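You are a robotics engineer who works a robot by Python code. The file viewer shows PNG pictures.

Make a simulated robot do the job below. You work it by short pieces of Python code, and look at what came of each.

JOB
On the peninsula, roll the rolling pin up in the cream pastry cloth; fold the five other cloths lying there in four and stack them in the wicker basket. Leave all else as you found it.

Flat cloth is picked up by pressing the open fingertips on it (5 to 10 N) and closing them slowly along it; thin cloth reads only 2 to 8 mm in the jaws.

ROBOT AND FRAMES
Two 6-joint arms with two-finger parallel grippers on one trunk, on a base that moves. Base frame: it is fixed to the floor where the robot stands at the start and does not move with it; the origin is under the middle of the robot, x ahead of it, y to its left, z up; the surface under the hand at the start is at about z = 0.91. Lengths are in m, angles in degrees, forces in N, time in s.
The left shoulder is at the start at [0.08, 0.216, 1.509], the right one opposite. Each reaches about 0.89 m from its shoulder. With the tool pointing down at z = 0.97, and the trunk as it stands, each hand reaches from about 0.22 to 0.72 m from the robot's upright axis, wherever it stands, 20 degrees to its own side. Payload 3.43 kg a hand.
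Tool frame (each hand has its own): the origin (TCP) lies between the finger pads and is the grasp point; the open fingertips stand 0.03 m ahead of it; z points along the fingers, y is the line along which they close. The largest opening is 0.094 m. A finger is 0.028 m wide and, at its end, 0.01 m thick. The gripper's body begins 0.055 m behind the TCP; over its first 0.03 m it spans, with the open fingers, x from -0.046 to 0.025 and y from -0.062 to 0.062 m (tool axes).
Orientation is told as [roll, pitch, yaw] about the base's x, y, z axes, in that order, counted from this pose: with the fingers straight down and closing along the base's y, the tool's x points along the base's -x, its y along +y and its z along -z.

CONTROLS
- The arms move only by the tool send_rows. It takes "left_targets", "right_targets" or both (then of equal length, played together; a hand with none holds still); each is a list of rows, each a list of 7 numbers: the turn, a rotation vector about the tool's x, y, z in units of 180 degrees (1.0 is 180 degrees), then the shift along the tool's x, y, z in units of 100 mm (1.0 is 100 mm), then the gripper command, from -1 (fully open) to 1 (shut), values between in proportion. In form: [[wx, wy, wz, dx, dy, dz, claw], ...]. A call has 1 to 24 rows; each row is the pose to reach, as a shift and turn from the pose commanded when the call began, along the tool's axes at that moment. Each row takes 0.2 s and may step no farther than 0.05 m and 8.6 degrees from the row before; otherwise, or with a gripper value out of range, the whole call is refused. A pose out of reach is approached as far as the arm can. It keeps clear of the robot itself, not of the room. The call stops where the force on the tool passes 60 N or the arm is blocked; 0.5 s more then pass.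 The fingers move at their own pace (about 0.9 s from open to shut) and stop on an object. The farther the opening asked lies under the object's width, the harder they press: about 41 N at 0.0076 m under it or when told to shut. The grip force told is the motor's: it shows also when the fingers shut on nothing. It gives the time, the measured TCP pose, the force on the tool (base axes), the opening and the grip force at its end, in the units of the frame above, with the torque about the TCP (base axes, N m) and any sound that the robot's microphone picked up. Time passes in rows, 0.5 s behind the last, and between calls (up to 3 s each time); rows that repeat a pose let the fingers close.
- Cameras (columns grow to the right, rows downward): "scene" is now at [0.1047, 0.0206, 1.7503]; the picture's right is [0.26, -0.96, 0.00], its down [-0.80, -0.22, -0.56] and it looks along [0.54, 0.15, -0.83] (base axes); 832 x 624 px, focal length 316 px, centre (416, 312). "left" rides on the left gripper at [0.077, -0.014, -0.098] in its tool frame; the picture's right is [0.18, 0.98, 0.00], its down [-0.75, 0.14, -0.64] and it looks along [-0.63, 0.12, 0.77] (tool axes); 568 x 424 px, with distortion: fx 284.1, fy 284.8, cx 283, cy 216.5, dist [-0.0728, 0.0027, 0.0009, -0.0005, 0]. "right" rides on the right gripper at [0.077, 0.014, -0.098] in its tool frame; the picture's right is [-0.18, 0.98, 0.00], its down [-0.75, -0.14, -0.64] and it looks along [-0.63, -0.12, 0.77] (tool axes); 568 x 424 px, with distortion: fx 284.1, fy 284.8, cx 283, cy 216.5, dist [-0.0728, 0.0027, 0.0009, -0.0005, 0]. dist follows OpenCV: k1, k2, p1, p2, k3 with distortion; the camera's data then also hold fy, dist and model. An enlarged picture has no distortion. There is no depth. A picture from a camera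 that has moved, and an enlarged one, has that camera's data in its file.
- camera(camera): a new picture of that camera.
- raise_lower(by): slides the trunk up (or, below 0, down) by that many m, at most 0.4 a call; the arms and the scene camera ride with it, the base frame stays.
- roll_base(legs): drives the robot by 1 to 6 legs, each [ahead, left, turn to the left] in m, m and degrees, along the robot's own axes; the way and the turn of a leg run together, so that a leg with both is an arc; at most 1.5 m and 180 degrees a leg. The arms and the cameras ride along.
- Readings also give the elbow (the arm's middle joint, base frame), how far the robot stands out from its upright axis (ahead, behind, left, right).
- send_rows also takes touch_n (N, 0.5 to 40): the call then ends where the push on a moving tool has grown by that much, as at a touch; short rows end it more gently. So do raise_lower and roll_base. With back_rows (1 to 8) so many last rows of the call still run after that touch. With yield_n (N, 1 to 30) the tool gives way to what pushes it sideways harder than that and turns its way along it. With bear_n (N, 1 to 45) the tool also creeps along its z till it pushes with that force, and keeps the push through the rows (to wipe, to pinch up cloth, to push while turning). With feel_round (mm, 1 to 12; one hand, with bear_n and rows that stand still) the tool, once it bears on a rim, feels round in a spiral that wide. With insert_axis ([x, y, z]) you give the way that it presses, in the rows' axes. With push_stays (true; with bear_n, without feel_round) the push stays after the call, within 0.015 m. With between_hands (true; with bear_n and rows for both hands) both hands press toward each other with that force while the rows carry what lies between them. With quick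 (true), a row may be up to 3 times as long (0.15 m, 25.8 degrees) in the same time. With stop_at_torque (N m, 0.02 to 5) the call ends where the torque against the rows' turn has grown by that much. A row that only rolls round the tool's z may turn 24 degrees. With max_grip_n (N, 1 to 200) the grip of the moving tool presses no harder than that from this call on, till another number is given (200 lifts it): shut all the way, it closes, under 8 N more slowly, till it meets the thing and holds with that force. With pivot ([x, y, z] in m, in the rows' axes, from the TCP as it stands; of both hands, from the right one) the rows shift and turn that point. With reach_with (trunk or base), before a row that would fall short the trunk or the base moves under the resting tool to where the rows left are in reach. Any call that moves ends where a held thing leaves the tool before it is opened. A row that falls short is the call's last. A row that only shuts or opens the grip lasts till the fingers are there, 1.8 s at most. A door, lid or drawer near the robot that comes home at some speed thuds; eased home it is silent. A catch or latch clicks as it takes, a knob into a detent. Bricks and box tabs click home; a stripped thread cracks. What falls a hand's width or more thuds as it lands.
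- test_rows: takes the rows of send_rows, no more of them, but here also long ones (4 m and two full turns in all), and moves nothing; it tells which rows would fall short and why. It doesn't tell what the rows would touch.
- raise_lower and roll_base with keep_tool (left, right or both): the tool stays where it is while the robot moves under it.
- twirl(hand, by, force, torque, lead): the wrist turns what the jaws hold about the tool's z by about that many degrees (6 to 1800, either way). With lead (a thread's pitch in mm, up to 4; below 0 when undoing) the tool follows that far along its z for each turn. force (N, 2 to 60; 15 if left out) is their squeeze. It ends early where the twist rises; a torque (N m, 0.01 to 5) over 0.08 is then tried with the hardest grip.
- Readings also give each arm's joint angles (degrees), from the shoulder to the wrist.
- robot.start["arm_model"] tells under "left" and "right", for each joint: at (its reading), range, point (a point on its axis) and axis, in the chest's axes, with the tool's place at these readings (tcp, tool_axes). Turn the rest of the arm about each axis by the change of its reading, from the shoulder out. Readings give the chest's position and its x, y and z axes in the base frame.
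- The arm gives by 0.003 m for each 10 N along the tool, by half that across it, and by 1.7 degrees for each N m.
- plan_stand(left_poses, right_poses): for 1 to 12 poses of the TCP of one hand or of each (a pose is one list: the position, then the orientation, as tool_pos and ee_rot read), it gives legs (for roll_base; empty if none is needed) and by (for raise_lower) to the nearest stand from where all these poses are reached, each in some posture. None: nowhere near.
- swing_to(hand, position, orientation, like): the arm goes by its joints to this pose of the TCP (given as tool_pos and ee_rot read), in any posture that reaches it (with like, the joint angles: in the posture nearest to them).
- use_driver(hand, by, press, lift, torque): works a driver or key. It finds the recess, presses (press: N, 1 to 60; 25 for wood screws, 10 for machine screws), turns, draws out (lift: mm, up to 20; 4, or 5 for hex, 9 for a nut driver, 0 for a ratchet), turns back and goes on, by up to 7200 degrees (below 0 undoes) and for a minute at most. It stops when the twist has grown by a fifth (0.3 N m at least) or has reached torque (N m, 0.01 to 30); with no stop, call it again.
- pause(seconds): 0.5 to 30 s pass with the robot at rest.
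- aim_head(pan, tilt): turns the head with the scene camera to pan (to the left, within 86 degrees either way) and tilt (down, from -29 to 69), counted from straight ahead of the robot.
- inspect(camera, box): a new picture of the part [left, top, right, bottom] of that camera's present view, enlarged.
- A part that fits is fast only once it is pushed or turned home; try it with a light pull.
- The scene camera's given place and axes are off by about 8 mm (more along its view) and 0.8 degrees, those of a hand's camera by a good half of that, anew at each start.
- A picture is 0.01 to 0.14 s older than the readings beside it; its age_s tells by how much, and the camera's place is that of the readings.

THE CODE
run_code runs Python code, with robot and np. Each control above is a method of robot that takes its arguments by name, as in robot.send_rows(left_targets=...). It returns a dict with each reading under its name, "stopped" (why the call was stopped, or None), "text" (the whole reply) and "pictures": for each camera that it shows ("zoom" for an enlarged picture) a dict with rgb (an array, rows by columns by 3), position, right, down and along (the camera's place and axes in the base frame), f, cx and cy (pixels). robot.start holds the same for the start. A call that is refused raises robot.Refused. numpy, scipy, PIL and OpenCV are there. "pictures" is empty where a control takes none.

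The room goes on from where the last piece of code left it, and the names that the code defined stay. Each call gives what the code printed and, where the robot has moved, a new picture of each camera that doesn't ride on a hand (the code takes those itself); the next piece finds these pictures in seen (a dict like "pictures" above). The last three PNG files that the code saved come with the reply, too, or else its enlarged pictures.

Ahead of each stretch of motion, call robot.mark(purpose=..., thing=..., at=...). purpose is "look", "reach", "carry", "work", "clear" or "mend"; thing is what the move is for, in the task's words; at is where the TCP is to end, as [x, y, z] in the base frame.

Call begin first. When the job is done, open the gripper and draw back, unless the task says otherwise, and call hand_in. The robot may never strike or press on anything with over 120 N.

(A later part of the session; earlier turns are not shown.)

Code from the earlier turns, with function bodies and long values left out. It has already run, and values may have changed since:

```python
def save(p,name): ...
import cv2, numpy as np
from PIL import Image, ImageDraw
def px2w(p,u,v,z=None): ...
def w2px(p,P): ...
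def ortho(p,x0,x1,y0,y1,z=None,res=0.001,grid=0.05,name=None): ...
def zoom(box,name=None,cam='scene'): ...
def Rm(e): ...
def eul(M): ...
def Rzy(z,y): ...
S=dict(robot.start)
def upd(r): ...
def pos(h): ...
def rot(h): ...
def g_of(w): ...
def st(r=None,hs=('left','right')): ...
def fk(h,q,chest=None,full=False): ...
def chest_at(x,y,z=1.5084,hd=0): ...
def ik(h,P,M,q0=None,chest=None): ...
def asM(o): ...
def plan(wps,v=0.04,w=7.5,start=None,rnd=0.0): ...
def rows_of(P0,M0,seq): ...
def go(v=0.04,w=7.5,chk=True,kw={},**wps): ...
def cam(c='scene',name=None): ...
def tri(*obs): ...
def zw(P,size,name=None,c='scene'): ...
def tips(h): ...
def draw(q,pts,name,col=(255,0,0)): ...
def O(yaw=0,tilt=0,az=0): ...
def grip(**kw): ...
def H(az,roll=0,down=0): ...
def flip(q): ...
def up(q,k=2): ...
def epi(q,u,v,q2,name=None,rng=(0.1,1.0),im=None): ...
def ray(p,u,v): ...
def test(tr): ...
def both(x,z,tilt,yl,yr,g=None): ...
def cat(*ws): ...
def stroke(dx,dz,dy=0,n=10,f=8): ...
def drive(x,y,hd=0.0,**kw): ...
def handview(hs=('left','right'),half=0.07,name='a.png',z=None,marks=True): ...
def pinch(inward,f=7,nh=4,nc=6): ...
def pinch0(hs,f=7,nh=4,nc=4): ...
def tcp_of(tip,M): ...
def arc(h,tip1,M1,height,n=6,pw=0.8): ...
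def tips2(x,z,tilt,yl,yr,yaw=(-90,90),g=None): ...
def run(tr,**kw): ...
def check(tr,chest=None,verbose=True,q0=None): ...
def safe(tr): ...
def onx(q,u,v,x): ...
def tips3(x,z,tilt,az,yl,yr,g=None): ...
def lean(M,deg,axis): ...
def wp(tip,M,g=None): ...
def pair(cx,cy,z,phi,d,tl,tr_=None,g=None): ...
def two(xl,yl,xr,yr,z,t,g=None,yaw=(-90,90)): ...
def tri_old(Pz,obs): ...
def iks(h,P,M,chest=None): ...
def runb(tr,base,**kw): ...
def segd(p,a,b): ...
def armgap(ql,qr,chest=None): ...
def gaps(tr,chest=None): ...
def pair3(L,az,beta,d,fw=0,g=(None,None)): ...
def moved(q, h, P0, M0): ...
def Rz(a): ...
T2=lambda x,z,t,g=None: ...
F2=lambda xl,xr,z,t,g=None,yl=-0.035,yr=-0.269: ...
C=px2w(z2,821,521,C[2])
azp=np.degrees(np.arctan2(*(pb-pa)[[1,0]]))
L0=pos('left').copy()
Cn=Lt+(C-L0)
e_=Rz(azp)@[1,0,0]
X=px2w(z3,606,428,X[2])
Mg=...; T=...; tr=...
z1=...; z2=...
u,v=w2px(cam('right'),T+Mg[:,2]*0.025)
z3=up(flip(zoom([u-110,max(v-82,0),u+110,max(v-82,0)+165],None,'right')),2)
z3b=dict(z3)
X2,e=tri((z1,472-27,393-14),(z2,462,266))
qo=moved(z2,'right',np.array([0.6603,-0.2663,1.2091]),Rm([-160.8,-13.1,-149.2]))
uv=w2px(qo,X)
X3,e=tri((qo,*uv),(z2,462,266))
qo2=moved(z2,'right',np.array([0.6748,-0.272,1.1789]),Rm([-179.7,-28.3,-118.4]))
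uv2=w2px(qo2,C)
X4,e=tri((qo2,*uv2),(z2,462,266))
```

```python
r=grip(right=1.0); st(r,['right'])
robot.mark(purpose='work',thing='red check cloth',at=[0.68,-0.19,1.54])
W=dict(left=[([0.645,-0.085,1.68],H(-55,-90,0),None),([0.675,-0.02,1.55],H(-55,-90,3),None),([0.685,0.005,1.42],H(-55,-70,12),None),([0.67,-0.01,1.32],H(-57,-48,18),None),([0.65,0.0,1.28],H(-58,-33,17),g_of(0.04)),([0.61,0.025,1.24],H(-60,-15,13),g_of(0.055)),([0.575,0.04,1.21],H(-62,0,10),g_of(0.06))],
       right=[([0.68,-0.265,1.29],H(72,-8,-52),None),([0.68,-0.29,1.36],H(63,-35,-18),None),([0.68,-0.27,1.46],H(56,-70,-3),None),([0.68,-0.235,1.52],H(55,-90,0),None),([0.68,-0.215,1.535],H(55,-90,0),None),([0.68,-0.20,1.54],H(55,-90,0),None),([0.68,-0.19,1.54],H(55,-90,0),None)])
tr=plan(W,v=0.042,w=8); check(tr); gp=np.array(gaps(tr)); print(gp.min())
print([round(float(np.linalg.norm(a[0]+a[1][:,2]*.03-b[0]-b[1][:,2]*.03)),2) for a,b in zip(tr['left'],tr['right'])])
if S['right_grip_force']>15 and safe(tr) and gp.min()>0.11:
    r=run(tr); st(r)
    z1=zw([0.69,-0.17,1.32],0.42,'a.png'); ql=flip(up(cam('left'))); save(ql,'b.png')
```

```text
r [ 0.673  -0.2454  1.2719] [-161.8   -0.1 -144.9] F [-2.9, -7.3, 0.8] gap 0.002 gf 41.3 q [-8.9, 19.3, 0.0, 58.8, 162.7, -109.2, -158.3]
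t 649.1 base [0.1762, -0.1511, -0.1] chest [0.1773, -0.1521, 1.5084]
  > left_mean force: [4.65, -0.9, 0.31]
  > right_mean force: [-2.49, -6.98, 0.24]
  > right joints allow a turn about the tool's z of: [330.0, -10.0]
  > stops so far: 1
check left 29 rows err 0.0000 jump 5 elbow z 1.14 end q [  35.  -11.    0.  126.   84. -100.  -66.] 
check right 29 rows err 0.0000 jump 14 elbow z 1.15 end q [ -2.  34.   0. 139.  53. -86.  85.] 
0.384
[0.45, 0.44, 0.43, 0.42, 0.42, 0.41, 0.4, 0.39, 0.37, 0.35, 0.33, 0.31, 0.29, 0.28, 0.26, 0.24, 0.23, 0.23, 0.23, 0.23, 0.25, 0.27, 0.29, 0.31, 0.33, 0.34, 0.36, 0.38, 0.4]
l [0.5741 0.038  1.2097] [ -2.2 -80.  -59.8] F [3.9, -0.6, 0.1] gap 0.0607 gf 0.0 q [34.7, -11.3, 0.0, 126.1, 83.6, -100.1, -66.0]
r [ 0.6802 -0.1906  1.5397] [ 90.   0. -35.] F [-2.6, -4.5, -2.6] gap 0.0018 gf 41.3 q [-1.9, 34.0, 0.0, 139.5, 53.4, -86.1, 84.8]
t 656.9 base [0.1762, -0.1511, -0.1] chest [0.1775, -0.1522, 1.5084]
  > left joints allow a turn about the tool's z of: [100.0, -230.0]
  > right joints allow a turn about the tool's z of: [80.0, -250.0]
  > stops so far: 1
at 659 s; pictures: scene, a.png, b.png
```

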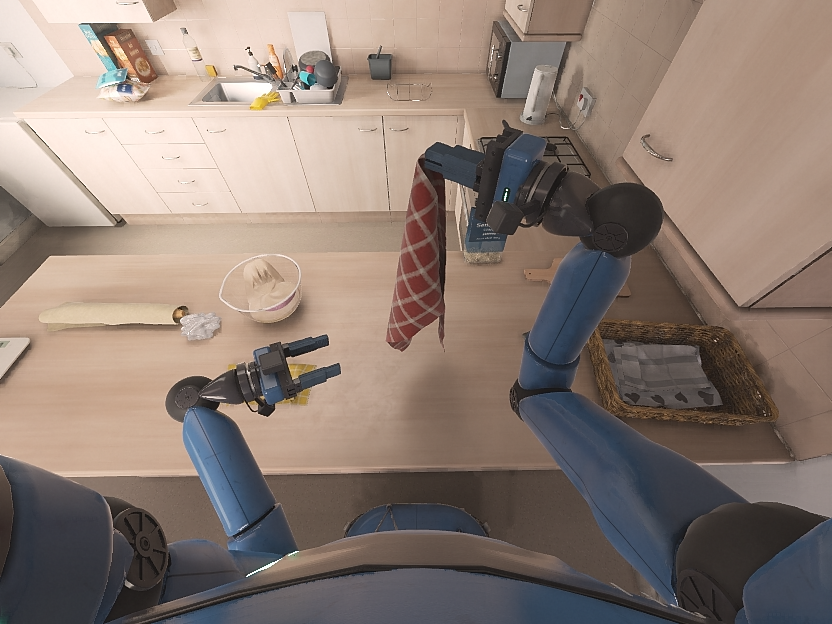

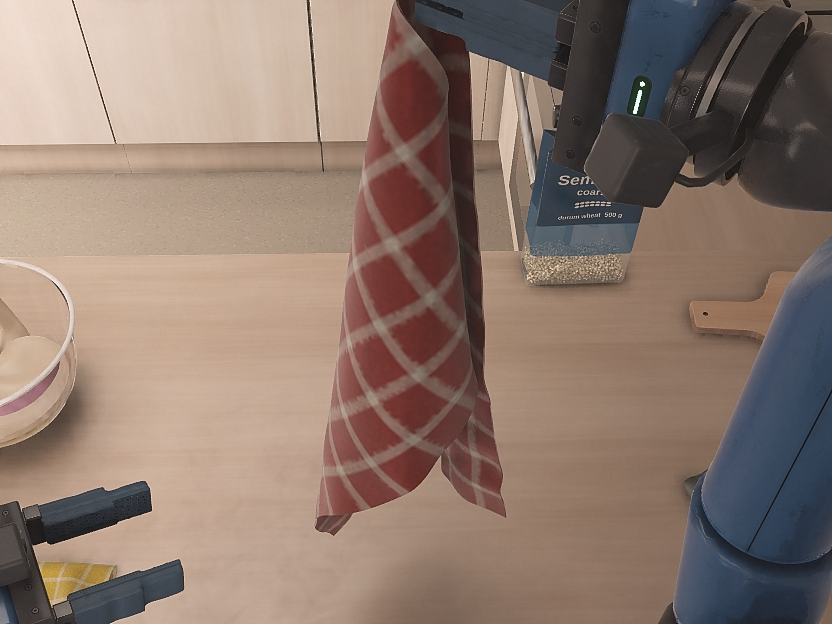

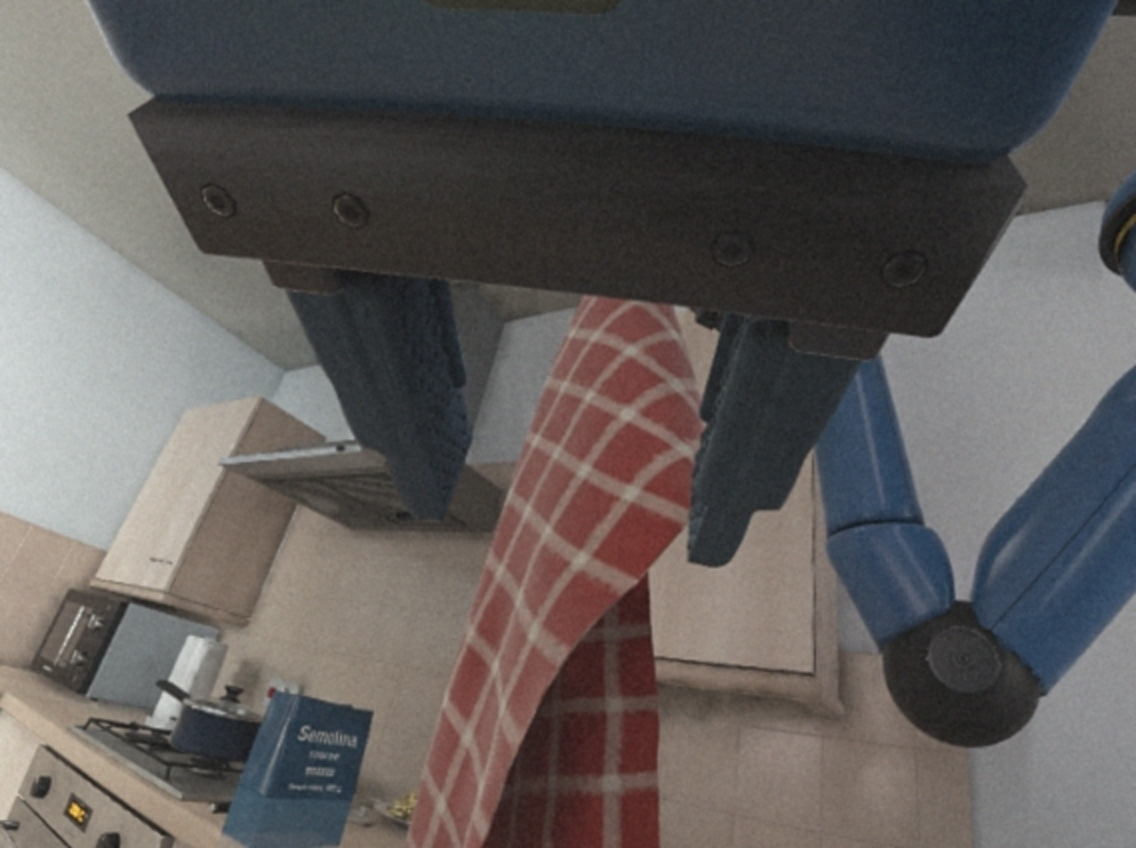

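```python
z1=zoom([395,260,475,340],'a.png')
z3=zoom([390,150,490,260],'b.png')
qr=cam('right'); im=np.rot90(up(qr)['rgb'],1); Image.fromarray(np.clip(255*(im/255.)**0.7,0,255).astype(np.uint8)).save('c.png')
```

```text
at 664 s; pictures: a.png, b.png, c.png
```

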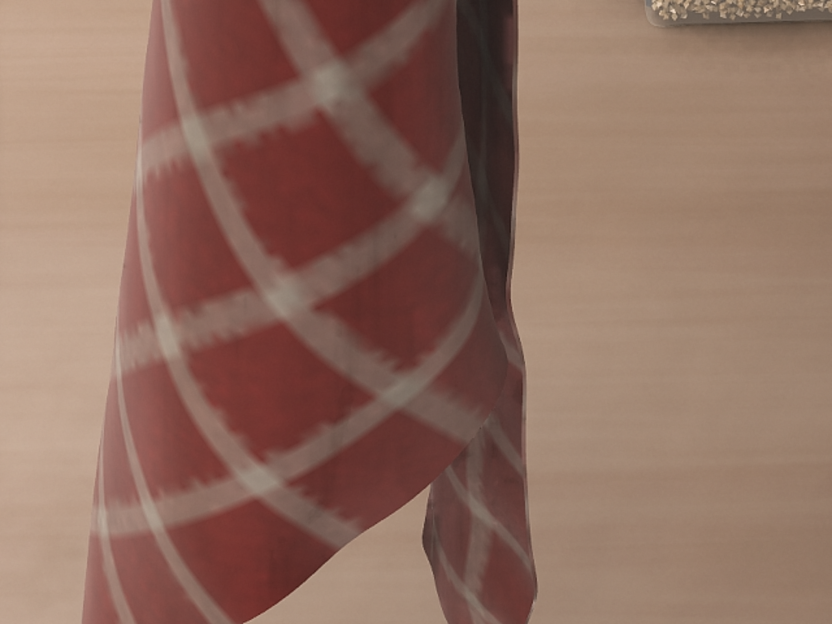

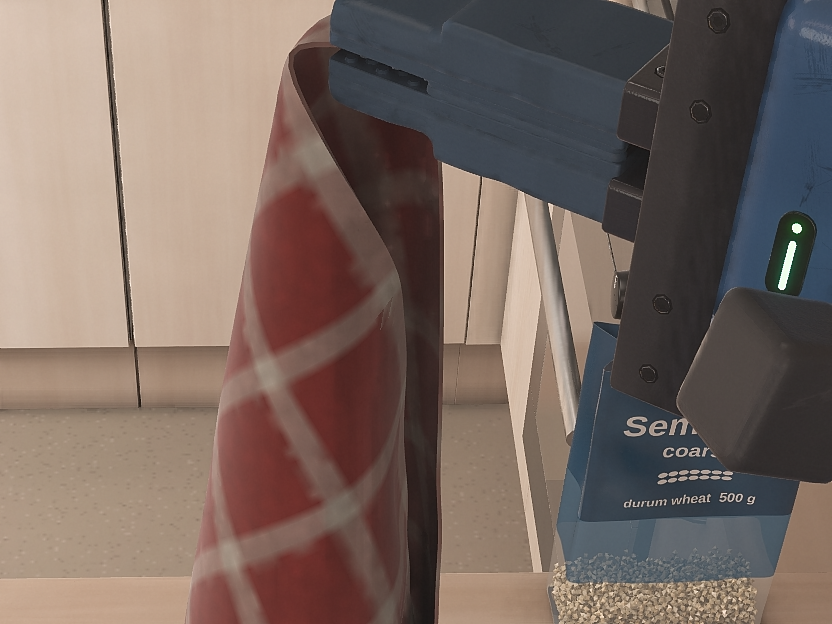

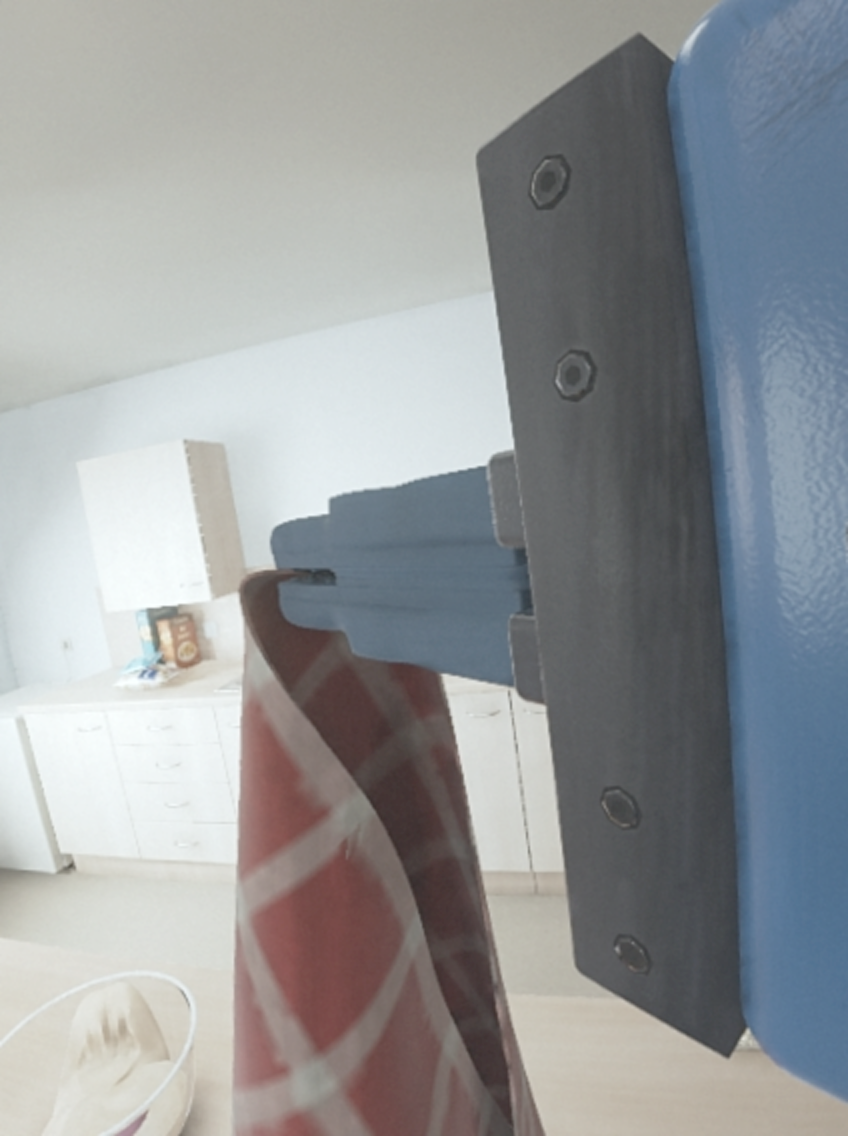

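```python
robot.mark(purpose='work',thing='red check cloth',at=[0.73,-0.21,1.56])
W=dict(right=[([0.725,-0.20,1.55],H(10,-90,0),None),([0.73,-0.21,1.56],H(-42,-90,0),None)],
       left=[([0.585,0.02,1.19],H(-55,0,10),None),([0.60,0.0,1.17],H(-50,0,10),g_of(0.07))])
tr=plan(W,v=0.03,w=7); check(tr); gp=np.array(gaps(tr)); print(gp.min())
if safe(tr) and gp.min()>0.11:
    r=run(tr); st(r)
    z1=zw([0.74,-0.2,1.3],0.42,'a.png'); ql=flip(up(cam('left'))); save(ql,'b.png')
```

```text
check right 15 rows err 0.0000 jump 10 elbow z 1.23 end q [-43.  45.   0. 113. -85. -88. 112.] 
check left 15 rows err 0.0000 jump 2 elbow z 1.15 end q [ 23. -19.   0. 125.  75. -77. -71.] 
0.268
l [0.5998 0.     1.1697] [ -0.2 -80.1 -49.7] F [4.0, 0.2, 0.5] gap 0.0706 gf 0.1 q [23.4, -19.2, 0.0, 125.0, 75.6, -76.8, -71.0]
r [ 0.7289 -0.21    1.5607] [  90.1   -0.1 -131.7] F [-0.1, -3.2, -1.1] gap 0.0018 gf 40.9 q [-42.8, 45.1, 0.0, 113.2, -84.8, -87.9, 111.5]
t 669.2 base [0.1761, -0.1511, -0.1] chest [0.1768, -0.1523, 1.5084]
  > left joints allow a turn about the tool's z of: [100.0, -240.0]
  > right joints allow a turn about the tool's z of: [60.0, -280.0]
  > stops so far: 1
at 671 s; pictures: scene, a.png, b.png
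```

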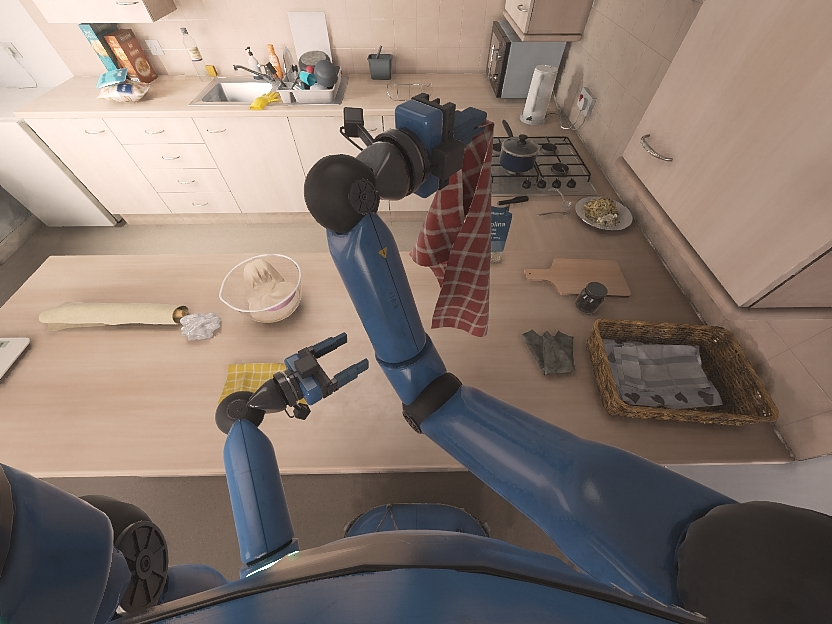

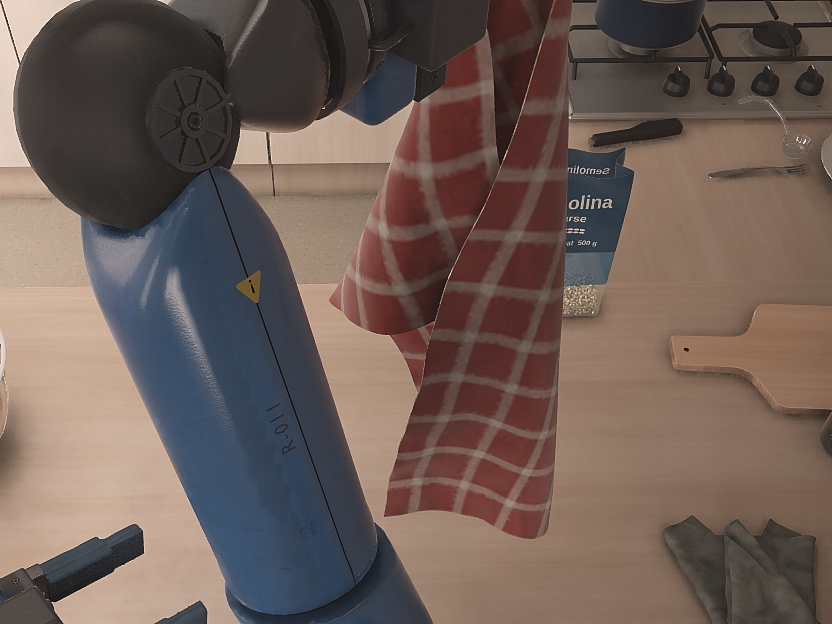

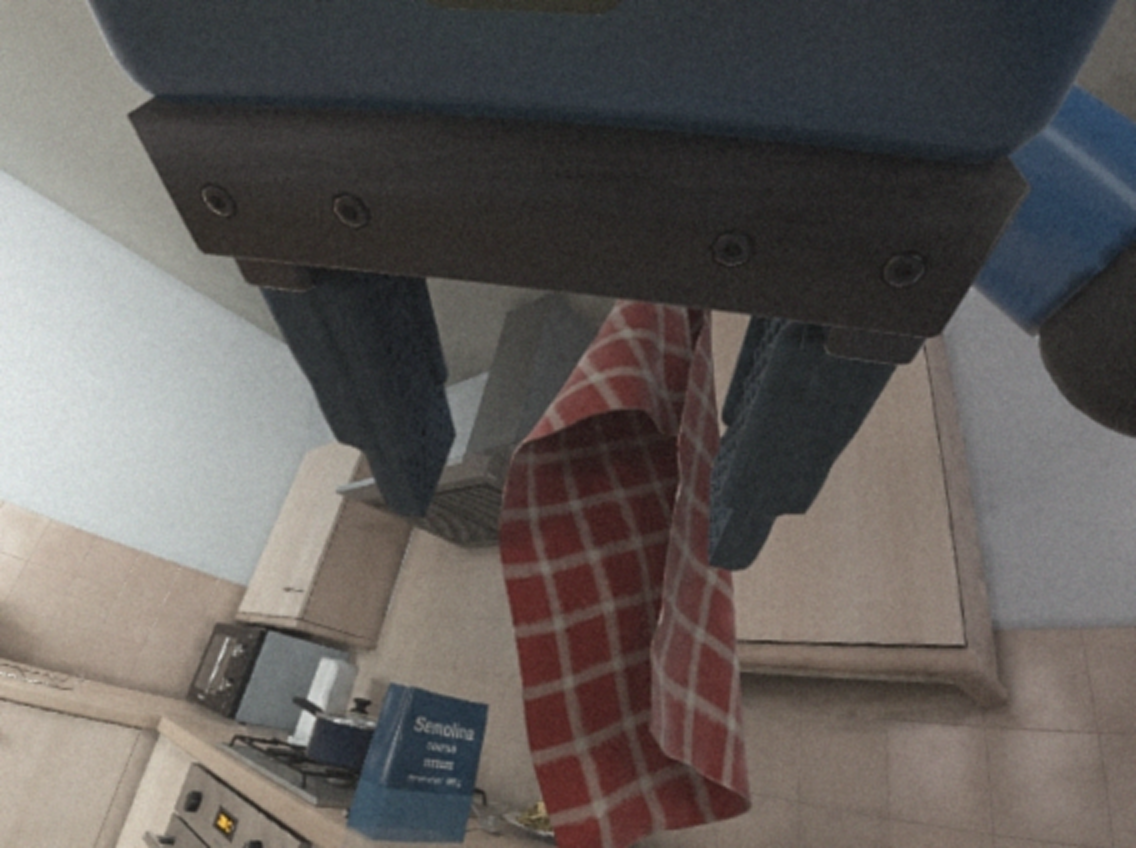

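```python
u,v=567-640/2,423-470/2
z2=up(flip(zoom([u-110,v-82,u+110,v+83],None,'left')),2); z2b=dict(z2); z2b['rgb']=np.clip(255*(z2['rgb']/255.)**0.65,0,255).astype(np.uint8); save(z2b,'b.png')
z1=zoom([400,160,510,285],'a.png')
ql=flip(up(cam('left'))); save(ql,'c.png')
```

```text
at 674 s; pictures: b.png, a.png, c.png
```

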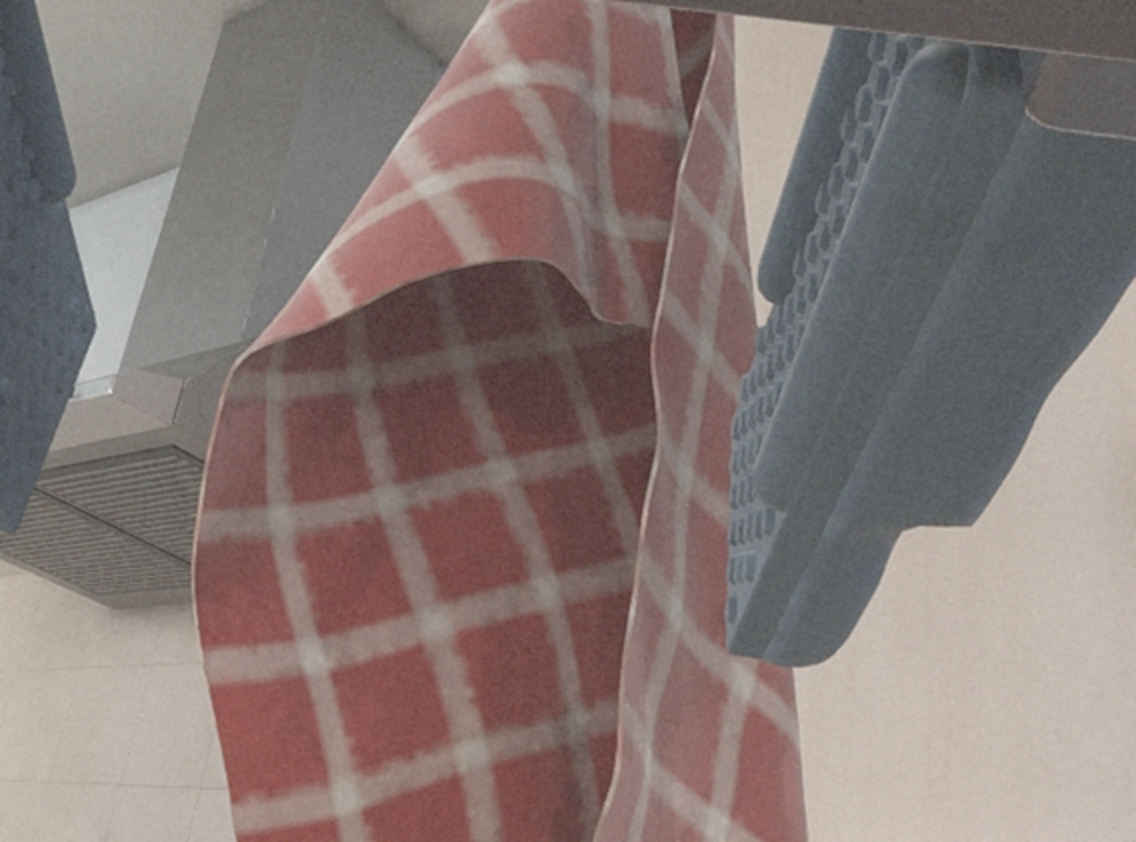

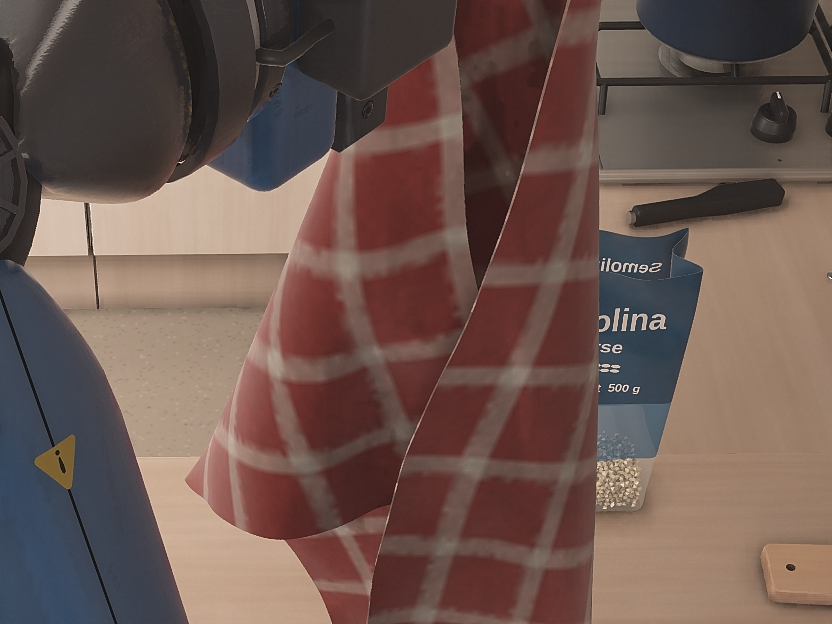

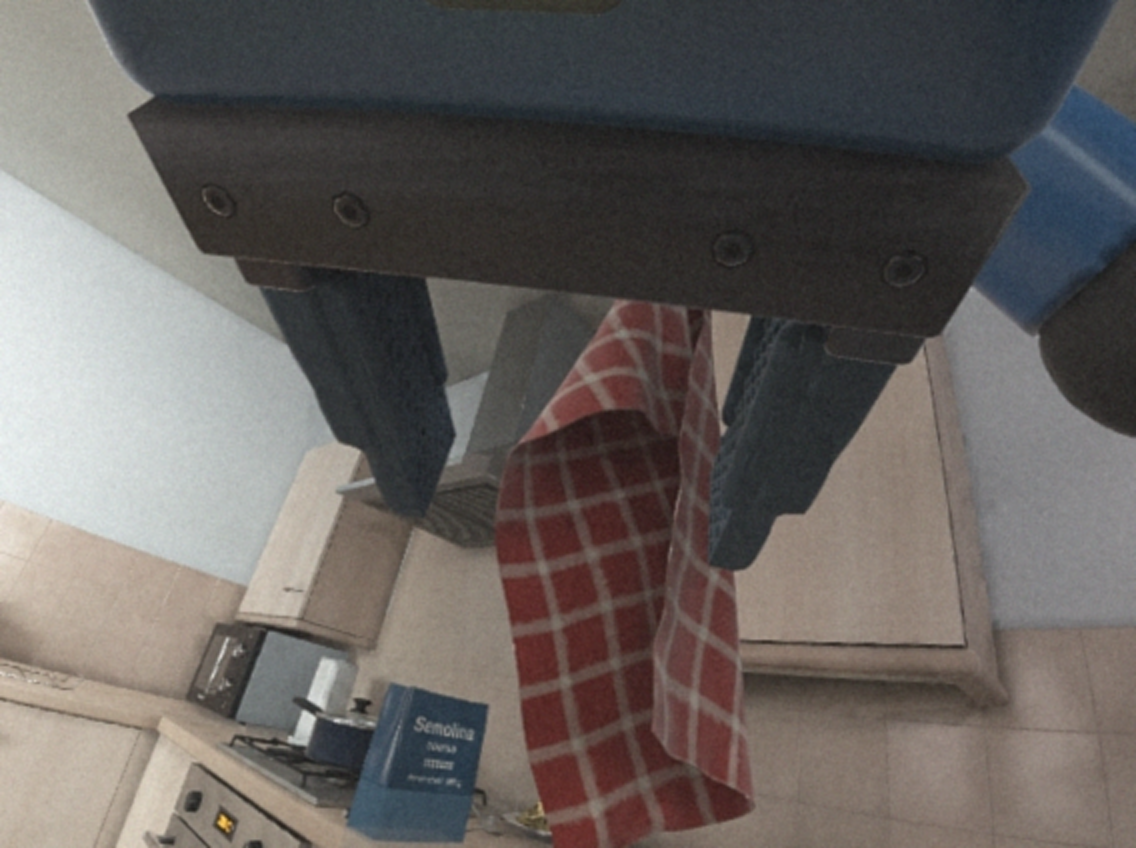

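```python
z1=zoom([410,290,500,350],'a.png')
u,v=567-690/2,423-735/2
z2=up(flip(zoom([u-70,max(v-52,0),u+70,max(v-52,0)+105],None,'left')),2); z2b=dict(z2); z2b['rgb']=np.clip(255*(z2['rgb']/255.)**0.7,0,255).astype(np.uint8); save(z2b,'b.png')
```

```text
at 674 s; pictures: a.png, b.png
```

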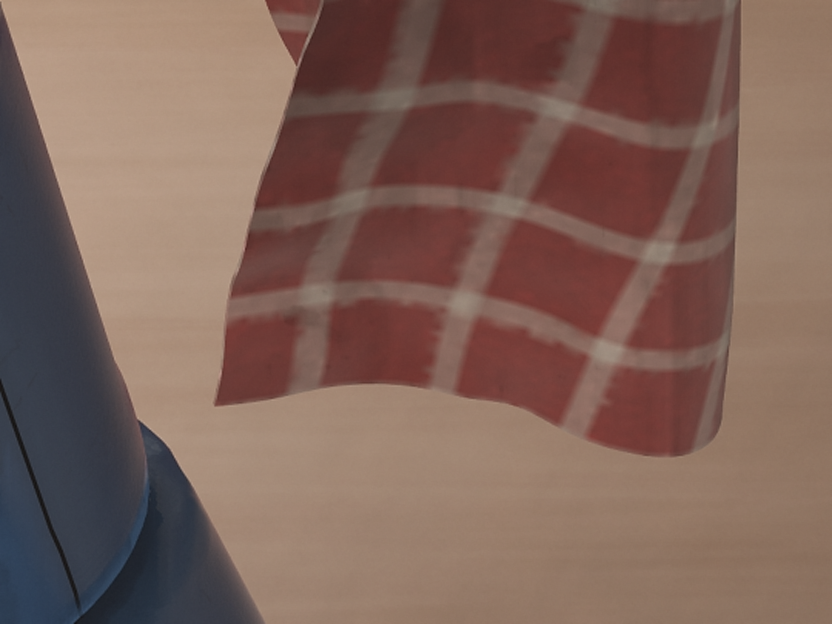

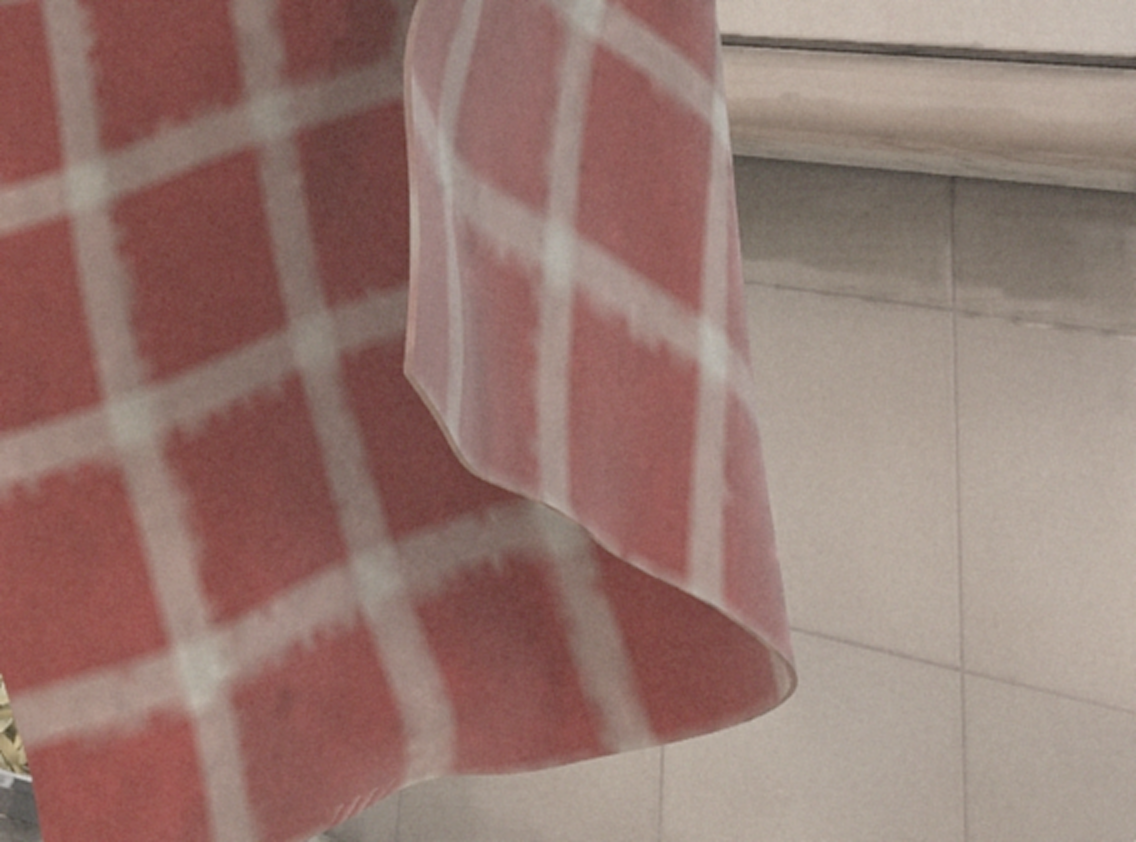

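```python
Q,e=tri((z1,216,406),(z2,405,372)); print(Q,e)
Q1,e=tri((z1,305,390),(z2,452,437)); print(Q1,e)
Q2,e=tri((z1,443,392),(z2,553,505)); print(Q2,e)
Q3,e=tri((z1,228,310),(z2,411,100)); print(Q3,e)
for X in (Q1,Q2):
    d_=X-Q; print(np.degrees(np.arctan2(d_[1],d_[0])),np.degrees(np.arcsin(d_[2]/np.linalg.norm(d_))),np.linalg.norm(d_))
print('long edge',np.linalg.norm(Q-pos('right')-rot('right')[:,2]*0.03))
Q=px2w(z2,405,372,Q[2]) if False else Q
d_=(Q1-Q); azq=np.degrees(np.arctan2(d_[1],d_[0]))
```

```text
[ 0.6987 -0.1921  1.1176] [0.0035, 0.0035]
[ 0.707  -0.2164  1.1116] [0.0029, 0.0029]
[ 0.7112 -0.2533  1.1053] [0.0036, 0.0036]
[ 0.7039 -0.1938  1.1529] [0.0031, 0.0031]
-71.20205003538804 -13.20945190930104 0.026297426781664975
-78.4860816621938 -11.116707494438717 0.06360308015609799
long edge 0.44788302427049215
at 674 s; pictures: none, as the robot has not moved
```

```python
robot.mark(purpose='reach',thing='red check cloth corner',at=[0.70,-0.192,1.13])
Ml=H(-70,0,12); Tq=Q-Ml[:,0]*0.012
tr=plan(dict(left=[(Tq-Ml[:,2]*0.075,Ml,g_of(0.034))]),v=0.03,w=6); check(tr)
if safe(tr):
    r=run(tr); st(r,['left'])
    u,v=w2px(cam('left'),Q)
    z2=up(flip(zoom([u-100,max(v-75,0),u+100,max(v-75,0)+150],None,'left')),2); z2b=dict(z2); z2b['rgb']=np.clip(255*(z2['rgb']/255.)**0.7,0,255).astype(np.uint8); save(z2b,'b.png')
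    z1=zw(Q+[0,0,0.01],0.16,'a.png')
```

```text
check left 5 rows err 0.0000 jump 6 elbow z 1.14 end q [  0.  -1.   0. 105.  73. -74. -71.] 
l [ 0.6744 -0.1255  1.1448] [  0.5 -77.9 -70.5] F [4.3, 0.0, 0.8] gap 0.0335 gf 0.0 q [0.0, -0.9, 0.0, 105.2, 72.7, -74.0, -71.3]
t 675.3 base [0.1762, -0.1511, -0.1] chest [0.1769, -0.1519, 1.5084]
  > left joints allow a turn about the tool's z of: [100.0, -240.0]
  > stops so far: 1
at 678 s; pictures: scene, b.png, a.png
```

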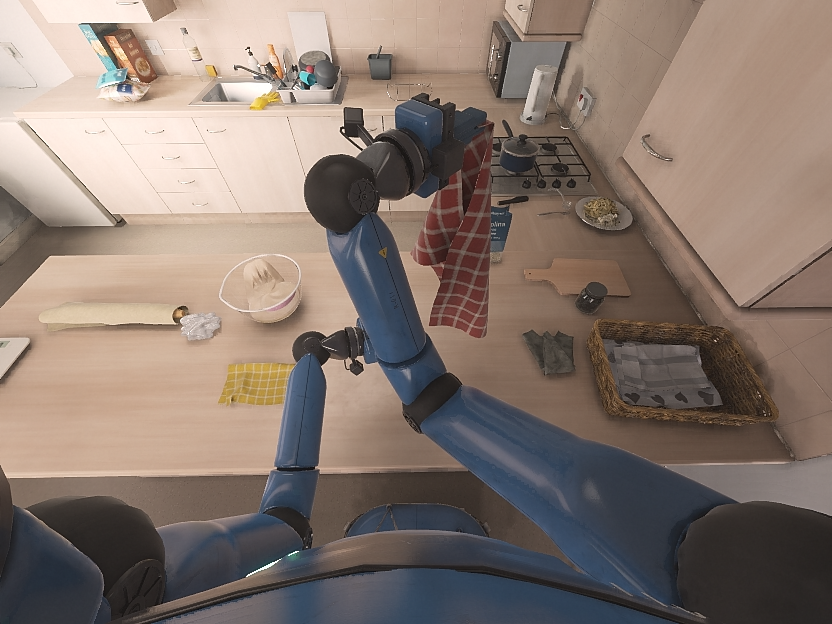

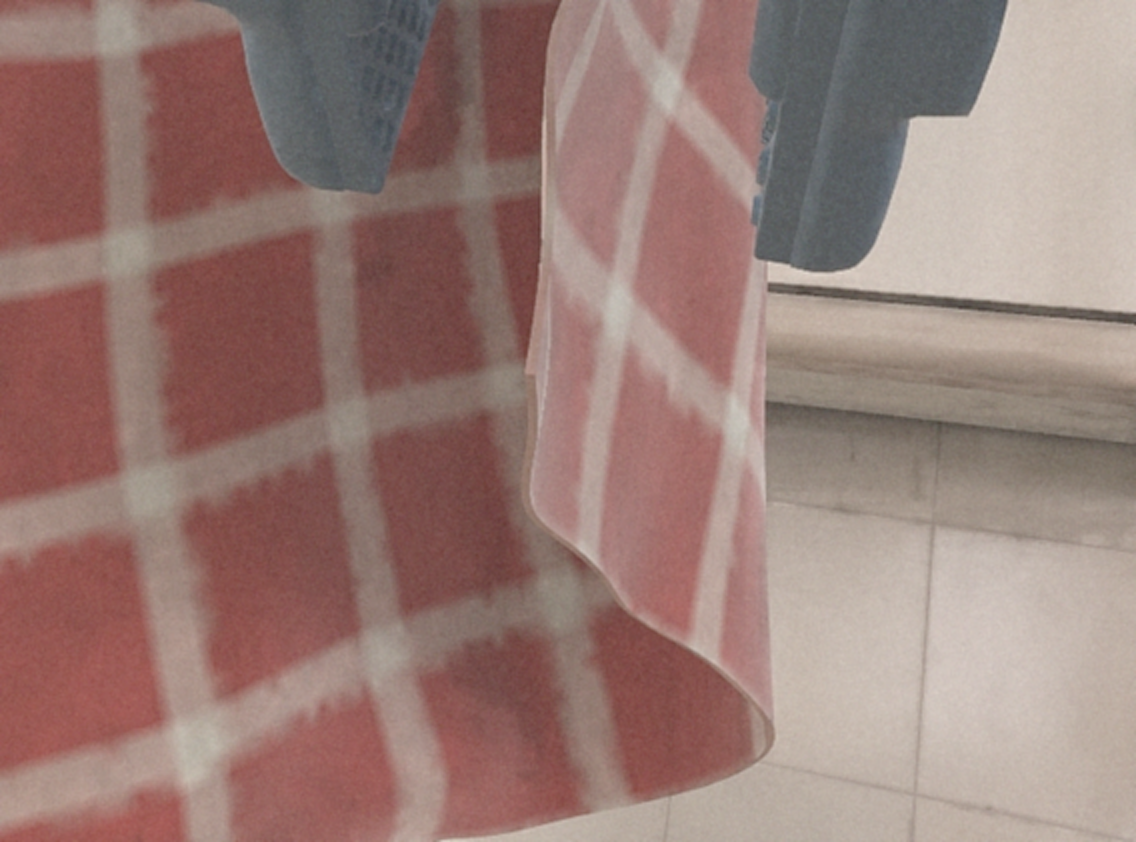

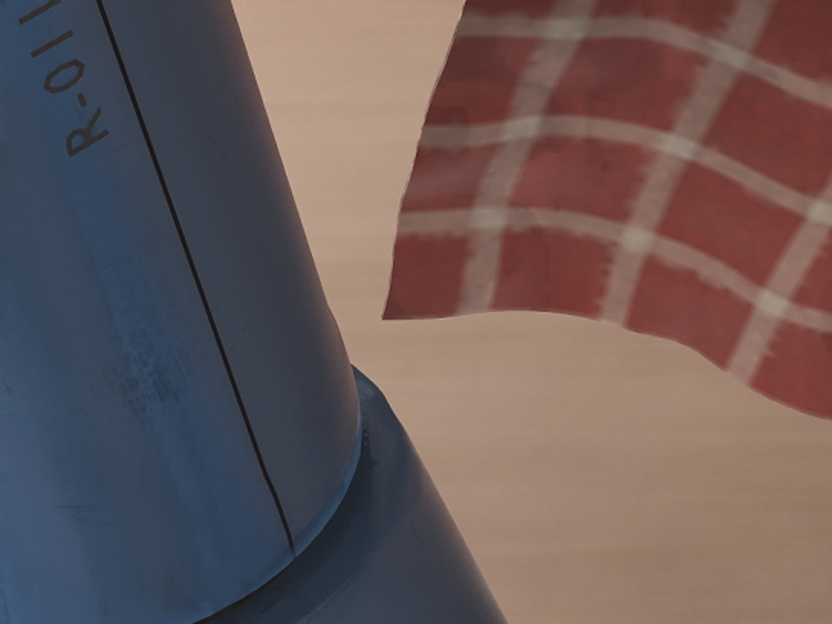

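```python
X,e=tri((z1,365,310),(z2,530,374)); Ml=rot('left'); loc=Ml.T@(X-pos('left')); print(X,e,loc)
T=pos('left')+Ml@np.array([loc[0]-0.012,loc[1]+0.001,loc[2]-0.003])
if max(e)<0.004:
    r=go(left=[(T,Ml,None)],v=0.022); st(r,['left'])
    u,v=w2px(cam('left'),T+Ml[:,2]*0.025)
    z2=up(flip(zoom([u-110,v-82,u+110,v+83],None,'left')),2); z2b=dict(z2); z2b['rgb']=np.clip(255*(z2['rgb']/255.)**0.7,0,255).astype(np.uint8); save(z2b,'b.png')
    z1=zw(T+[0,0,0.0],0.14,'a.png')
```

```text
[ 0.7014 -0.1792  1.1205] [0.004, 0.004] [0.0112 0.007  0.0634]
at 678 s; pictures: none, as the robot has not moved
```

```python
u,v=w2px(cam('left'),Q)
z2=up(flip(zoom([u-100,max(v-75,0),u+100,max(v-75,0)+150],None,'left')),2); z2b=dict(z2); z2b['rgb']=np.clip(255*(z2['rgb']/255.)**0.7,0,255).astype(np.uint8)
z1=zw(Q+[0,0,0.01],0.16,'a.png')
im=epi(z1,383,319,z2,'b.png',(0.68,0.82),z2b['rgb'].copy())
```

```text
at 678 s; pictures: a.png, b.png
```

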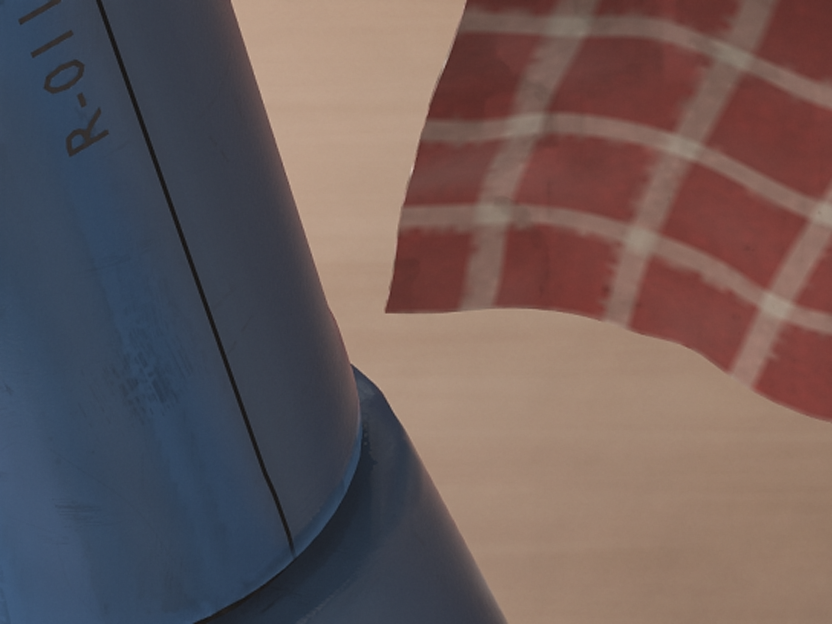

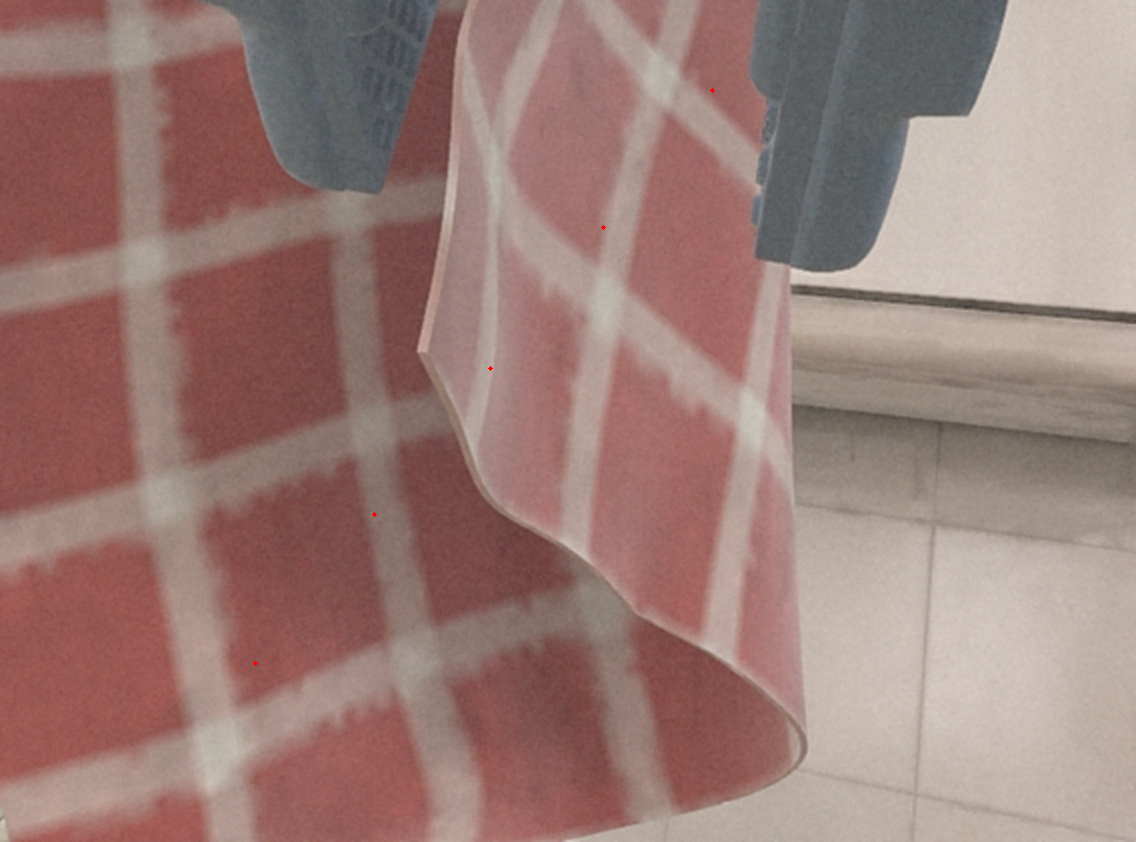

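```python
X,e=tri((z1,386,313),(z2,423,351)); Ml=rot('left'); o,d_=ray(z2,423,351); X=o+d_*((X-o)@d_); loc=Ml.T@(X-pos('left')); print(X,e,loc)
T=pos('left')+Ml@np.array([loc[0]-0.012,loc[1]-0.003,loc[2]-0.003])
if max(e)<0.005:
    r=go(left=[(T-Ml[:,2]*0.045,Ml,None),(T,Ml,None)],v=0.024); st(r,['left'])
    u,v=w2px(cam('left'),T+Ml[:,2]*0.025)
    z2=up(flip(zoom([u-110,v-82,u+110,v+83],None,'left')),2); z2b=dict(z2); z2b['rgb']=np.clip(255*(z2['rgb']/255.)**0.7,0,255).astype(np.uint8); save(z2b,'b.png')
    z1=zw(T+[0,0,0.0],0.14,'a.png')
```

```text
[ 0.7119 -0.18    1.1195] [0.0031, 0.0031] [0.0114 0.0166 0.0679]
l [ 0.7092 -0.1814  1.1316] [  0.5 -77.9 -70.4] F [4.2, 0.7, 1.4] gap 0.0335 gf 0.1 q [-8.2, 4.9, 0.0, 96.1, 71.1, -65.3, -71.9]
t 679.3 base [0.1761, -0.1511, -0.1] chest [0.1774, -0.1526, 1.5084]
  > left joints allow a turn about the tool's z of: [100.0, -240.0]
  > stops so far: 1
at 680 s; pictures: scene, b.png, a.png
```

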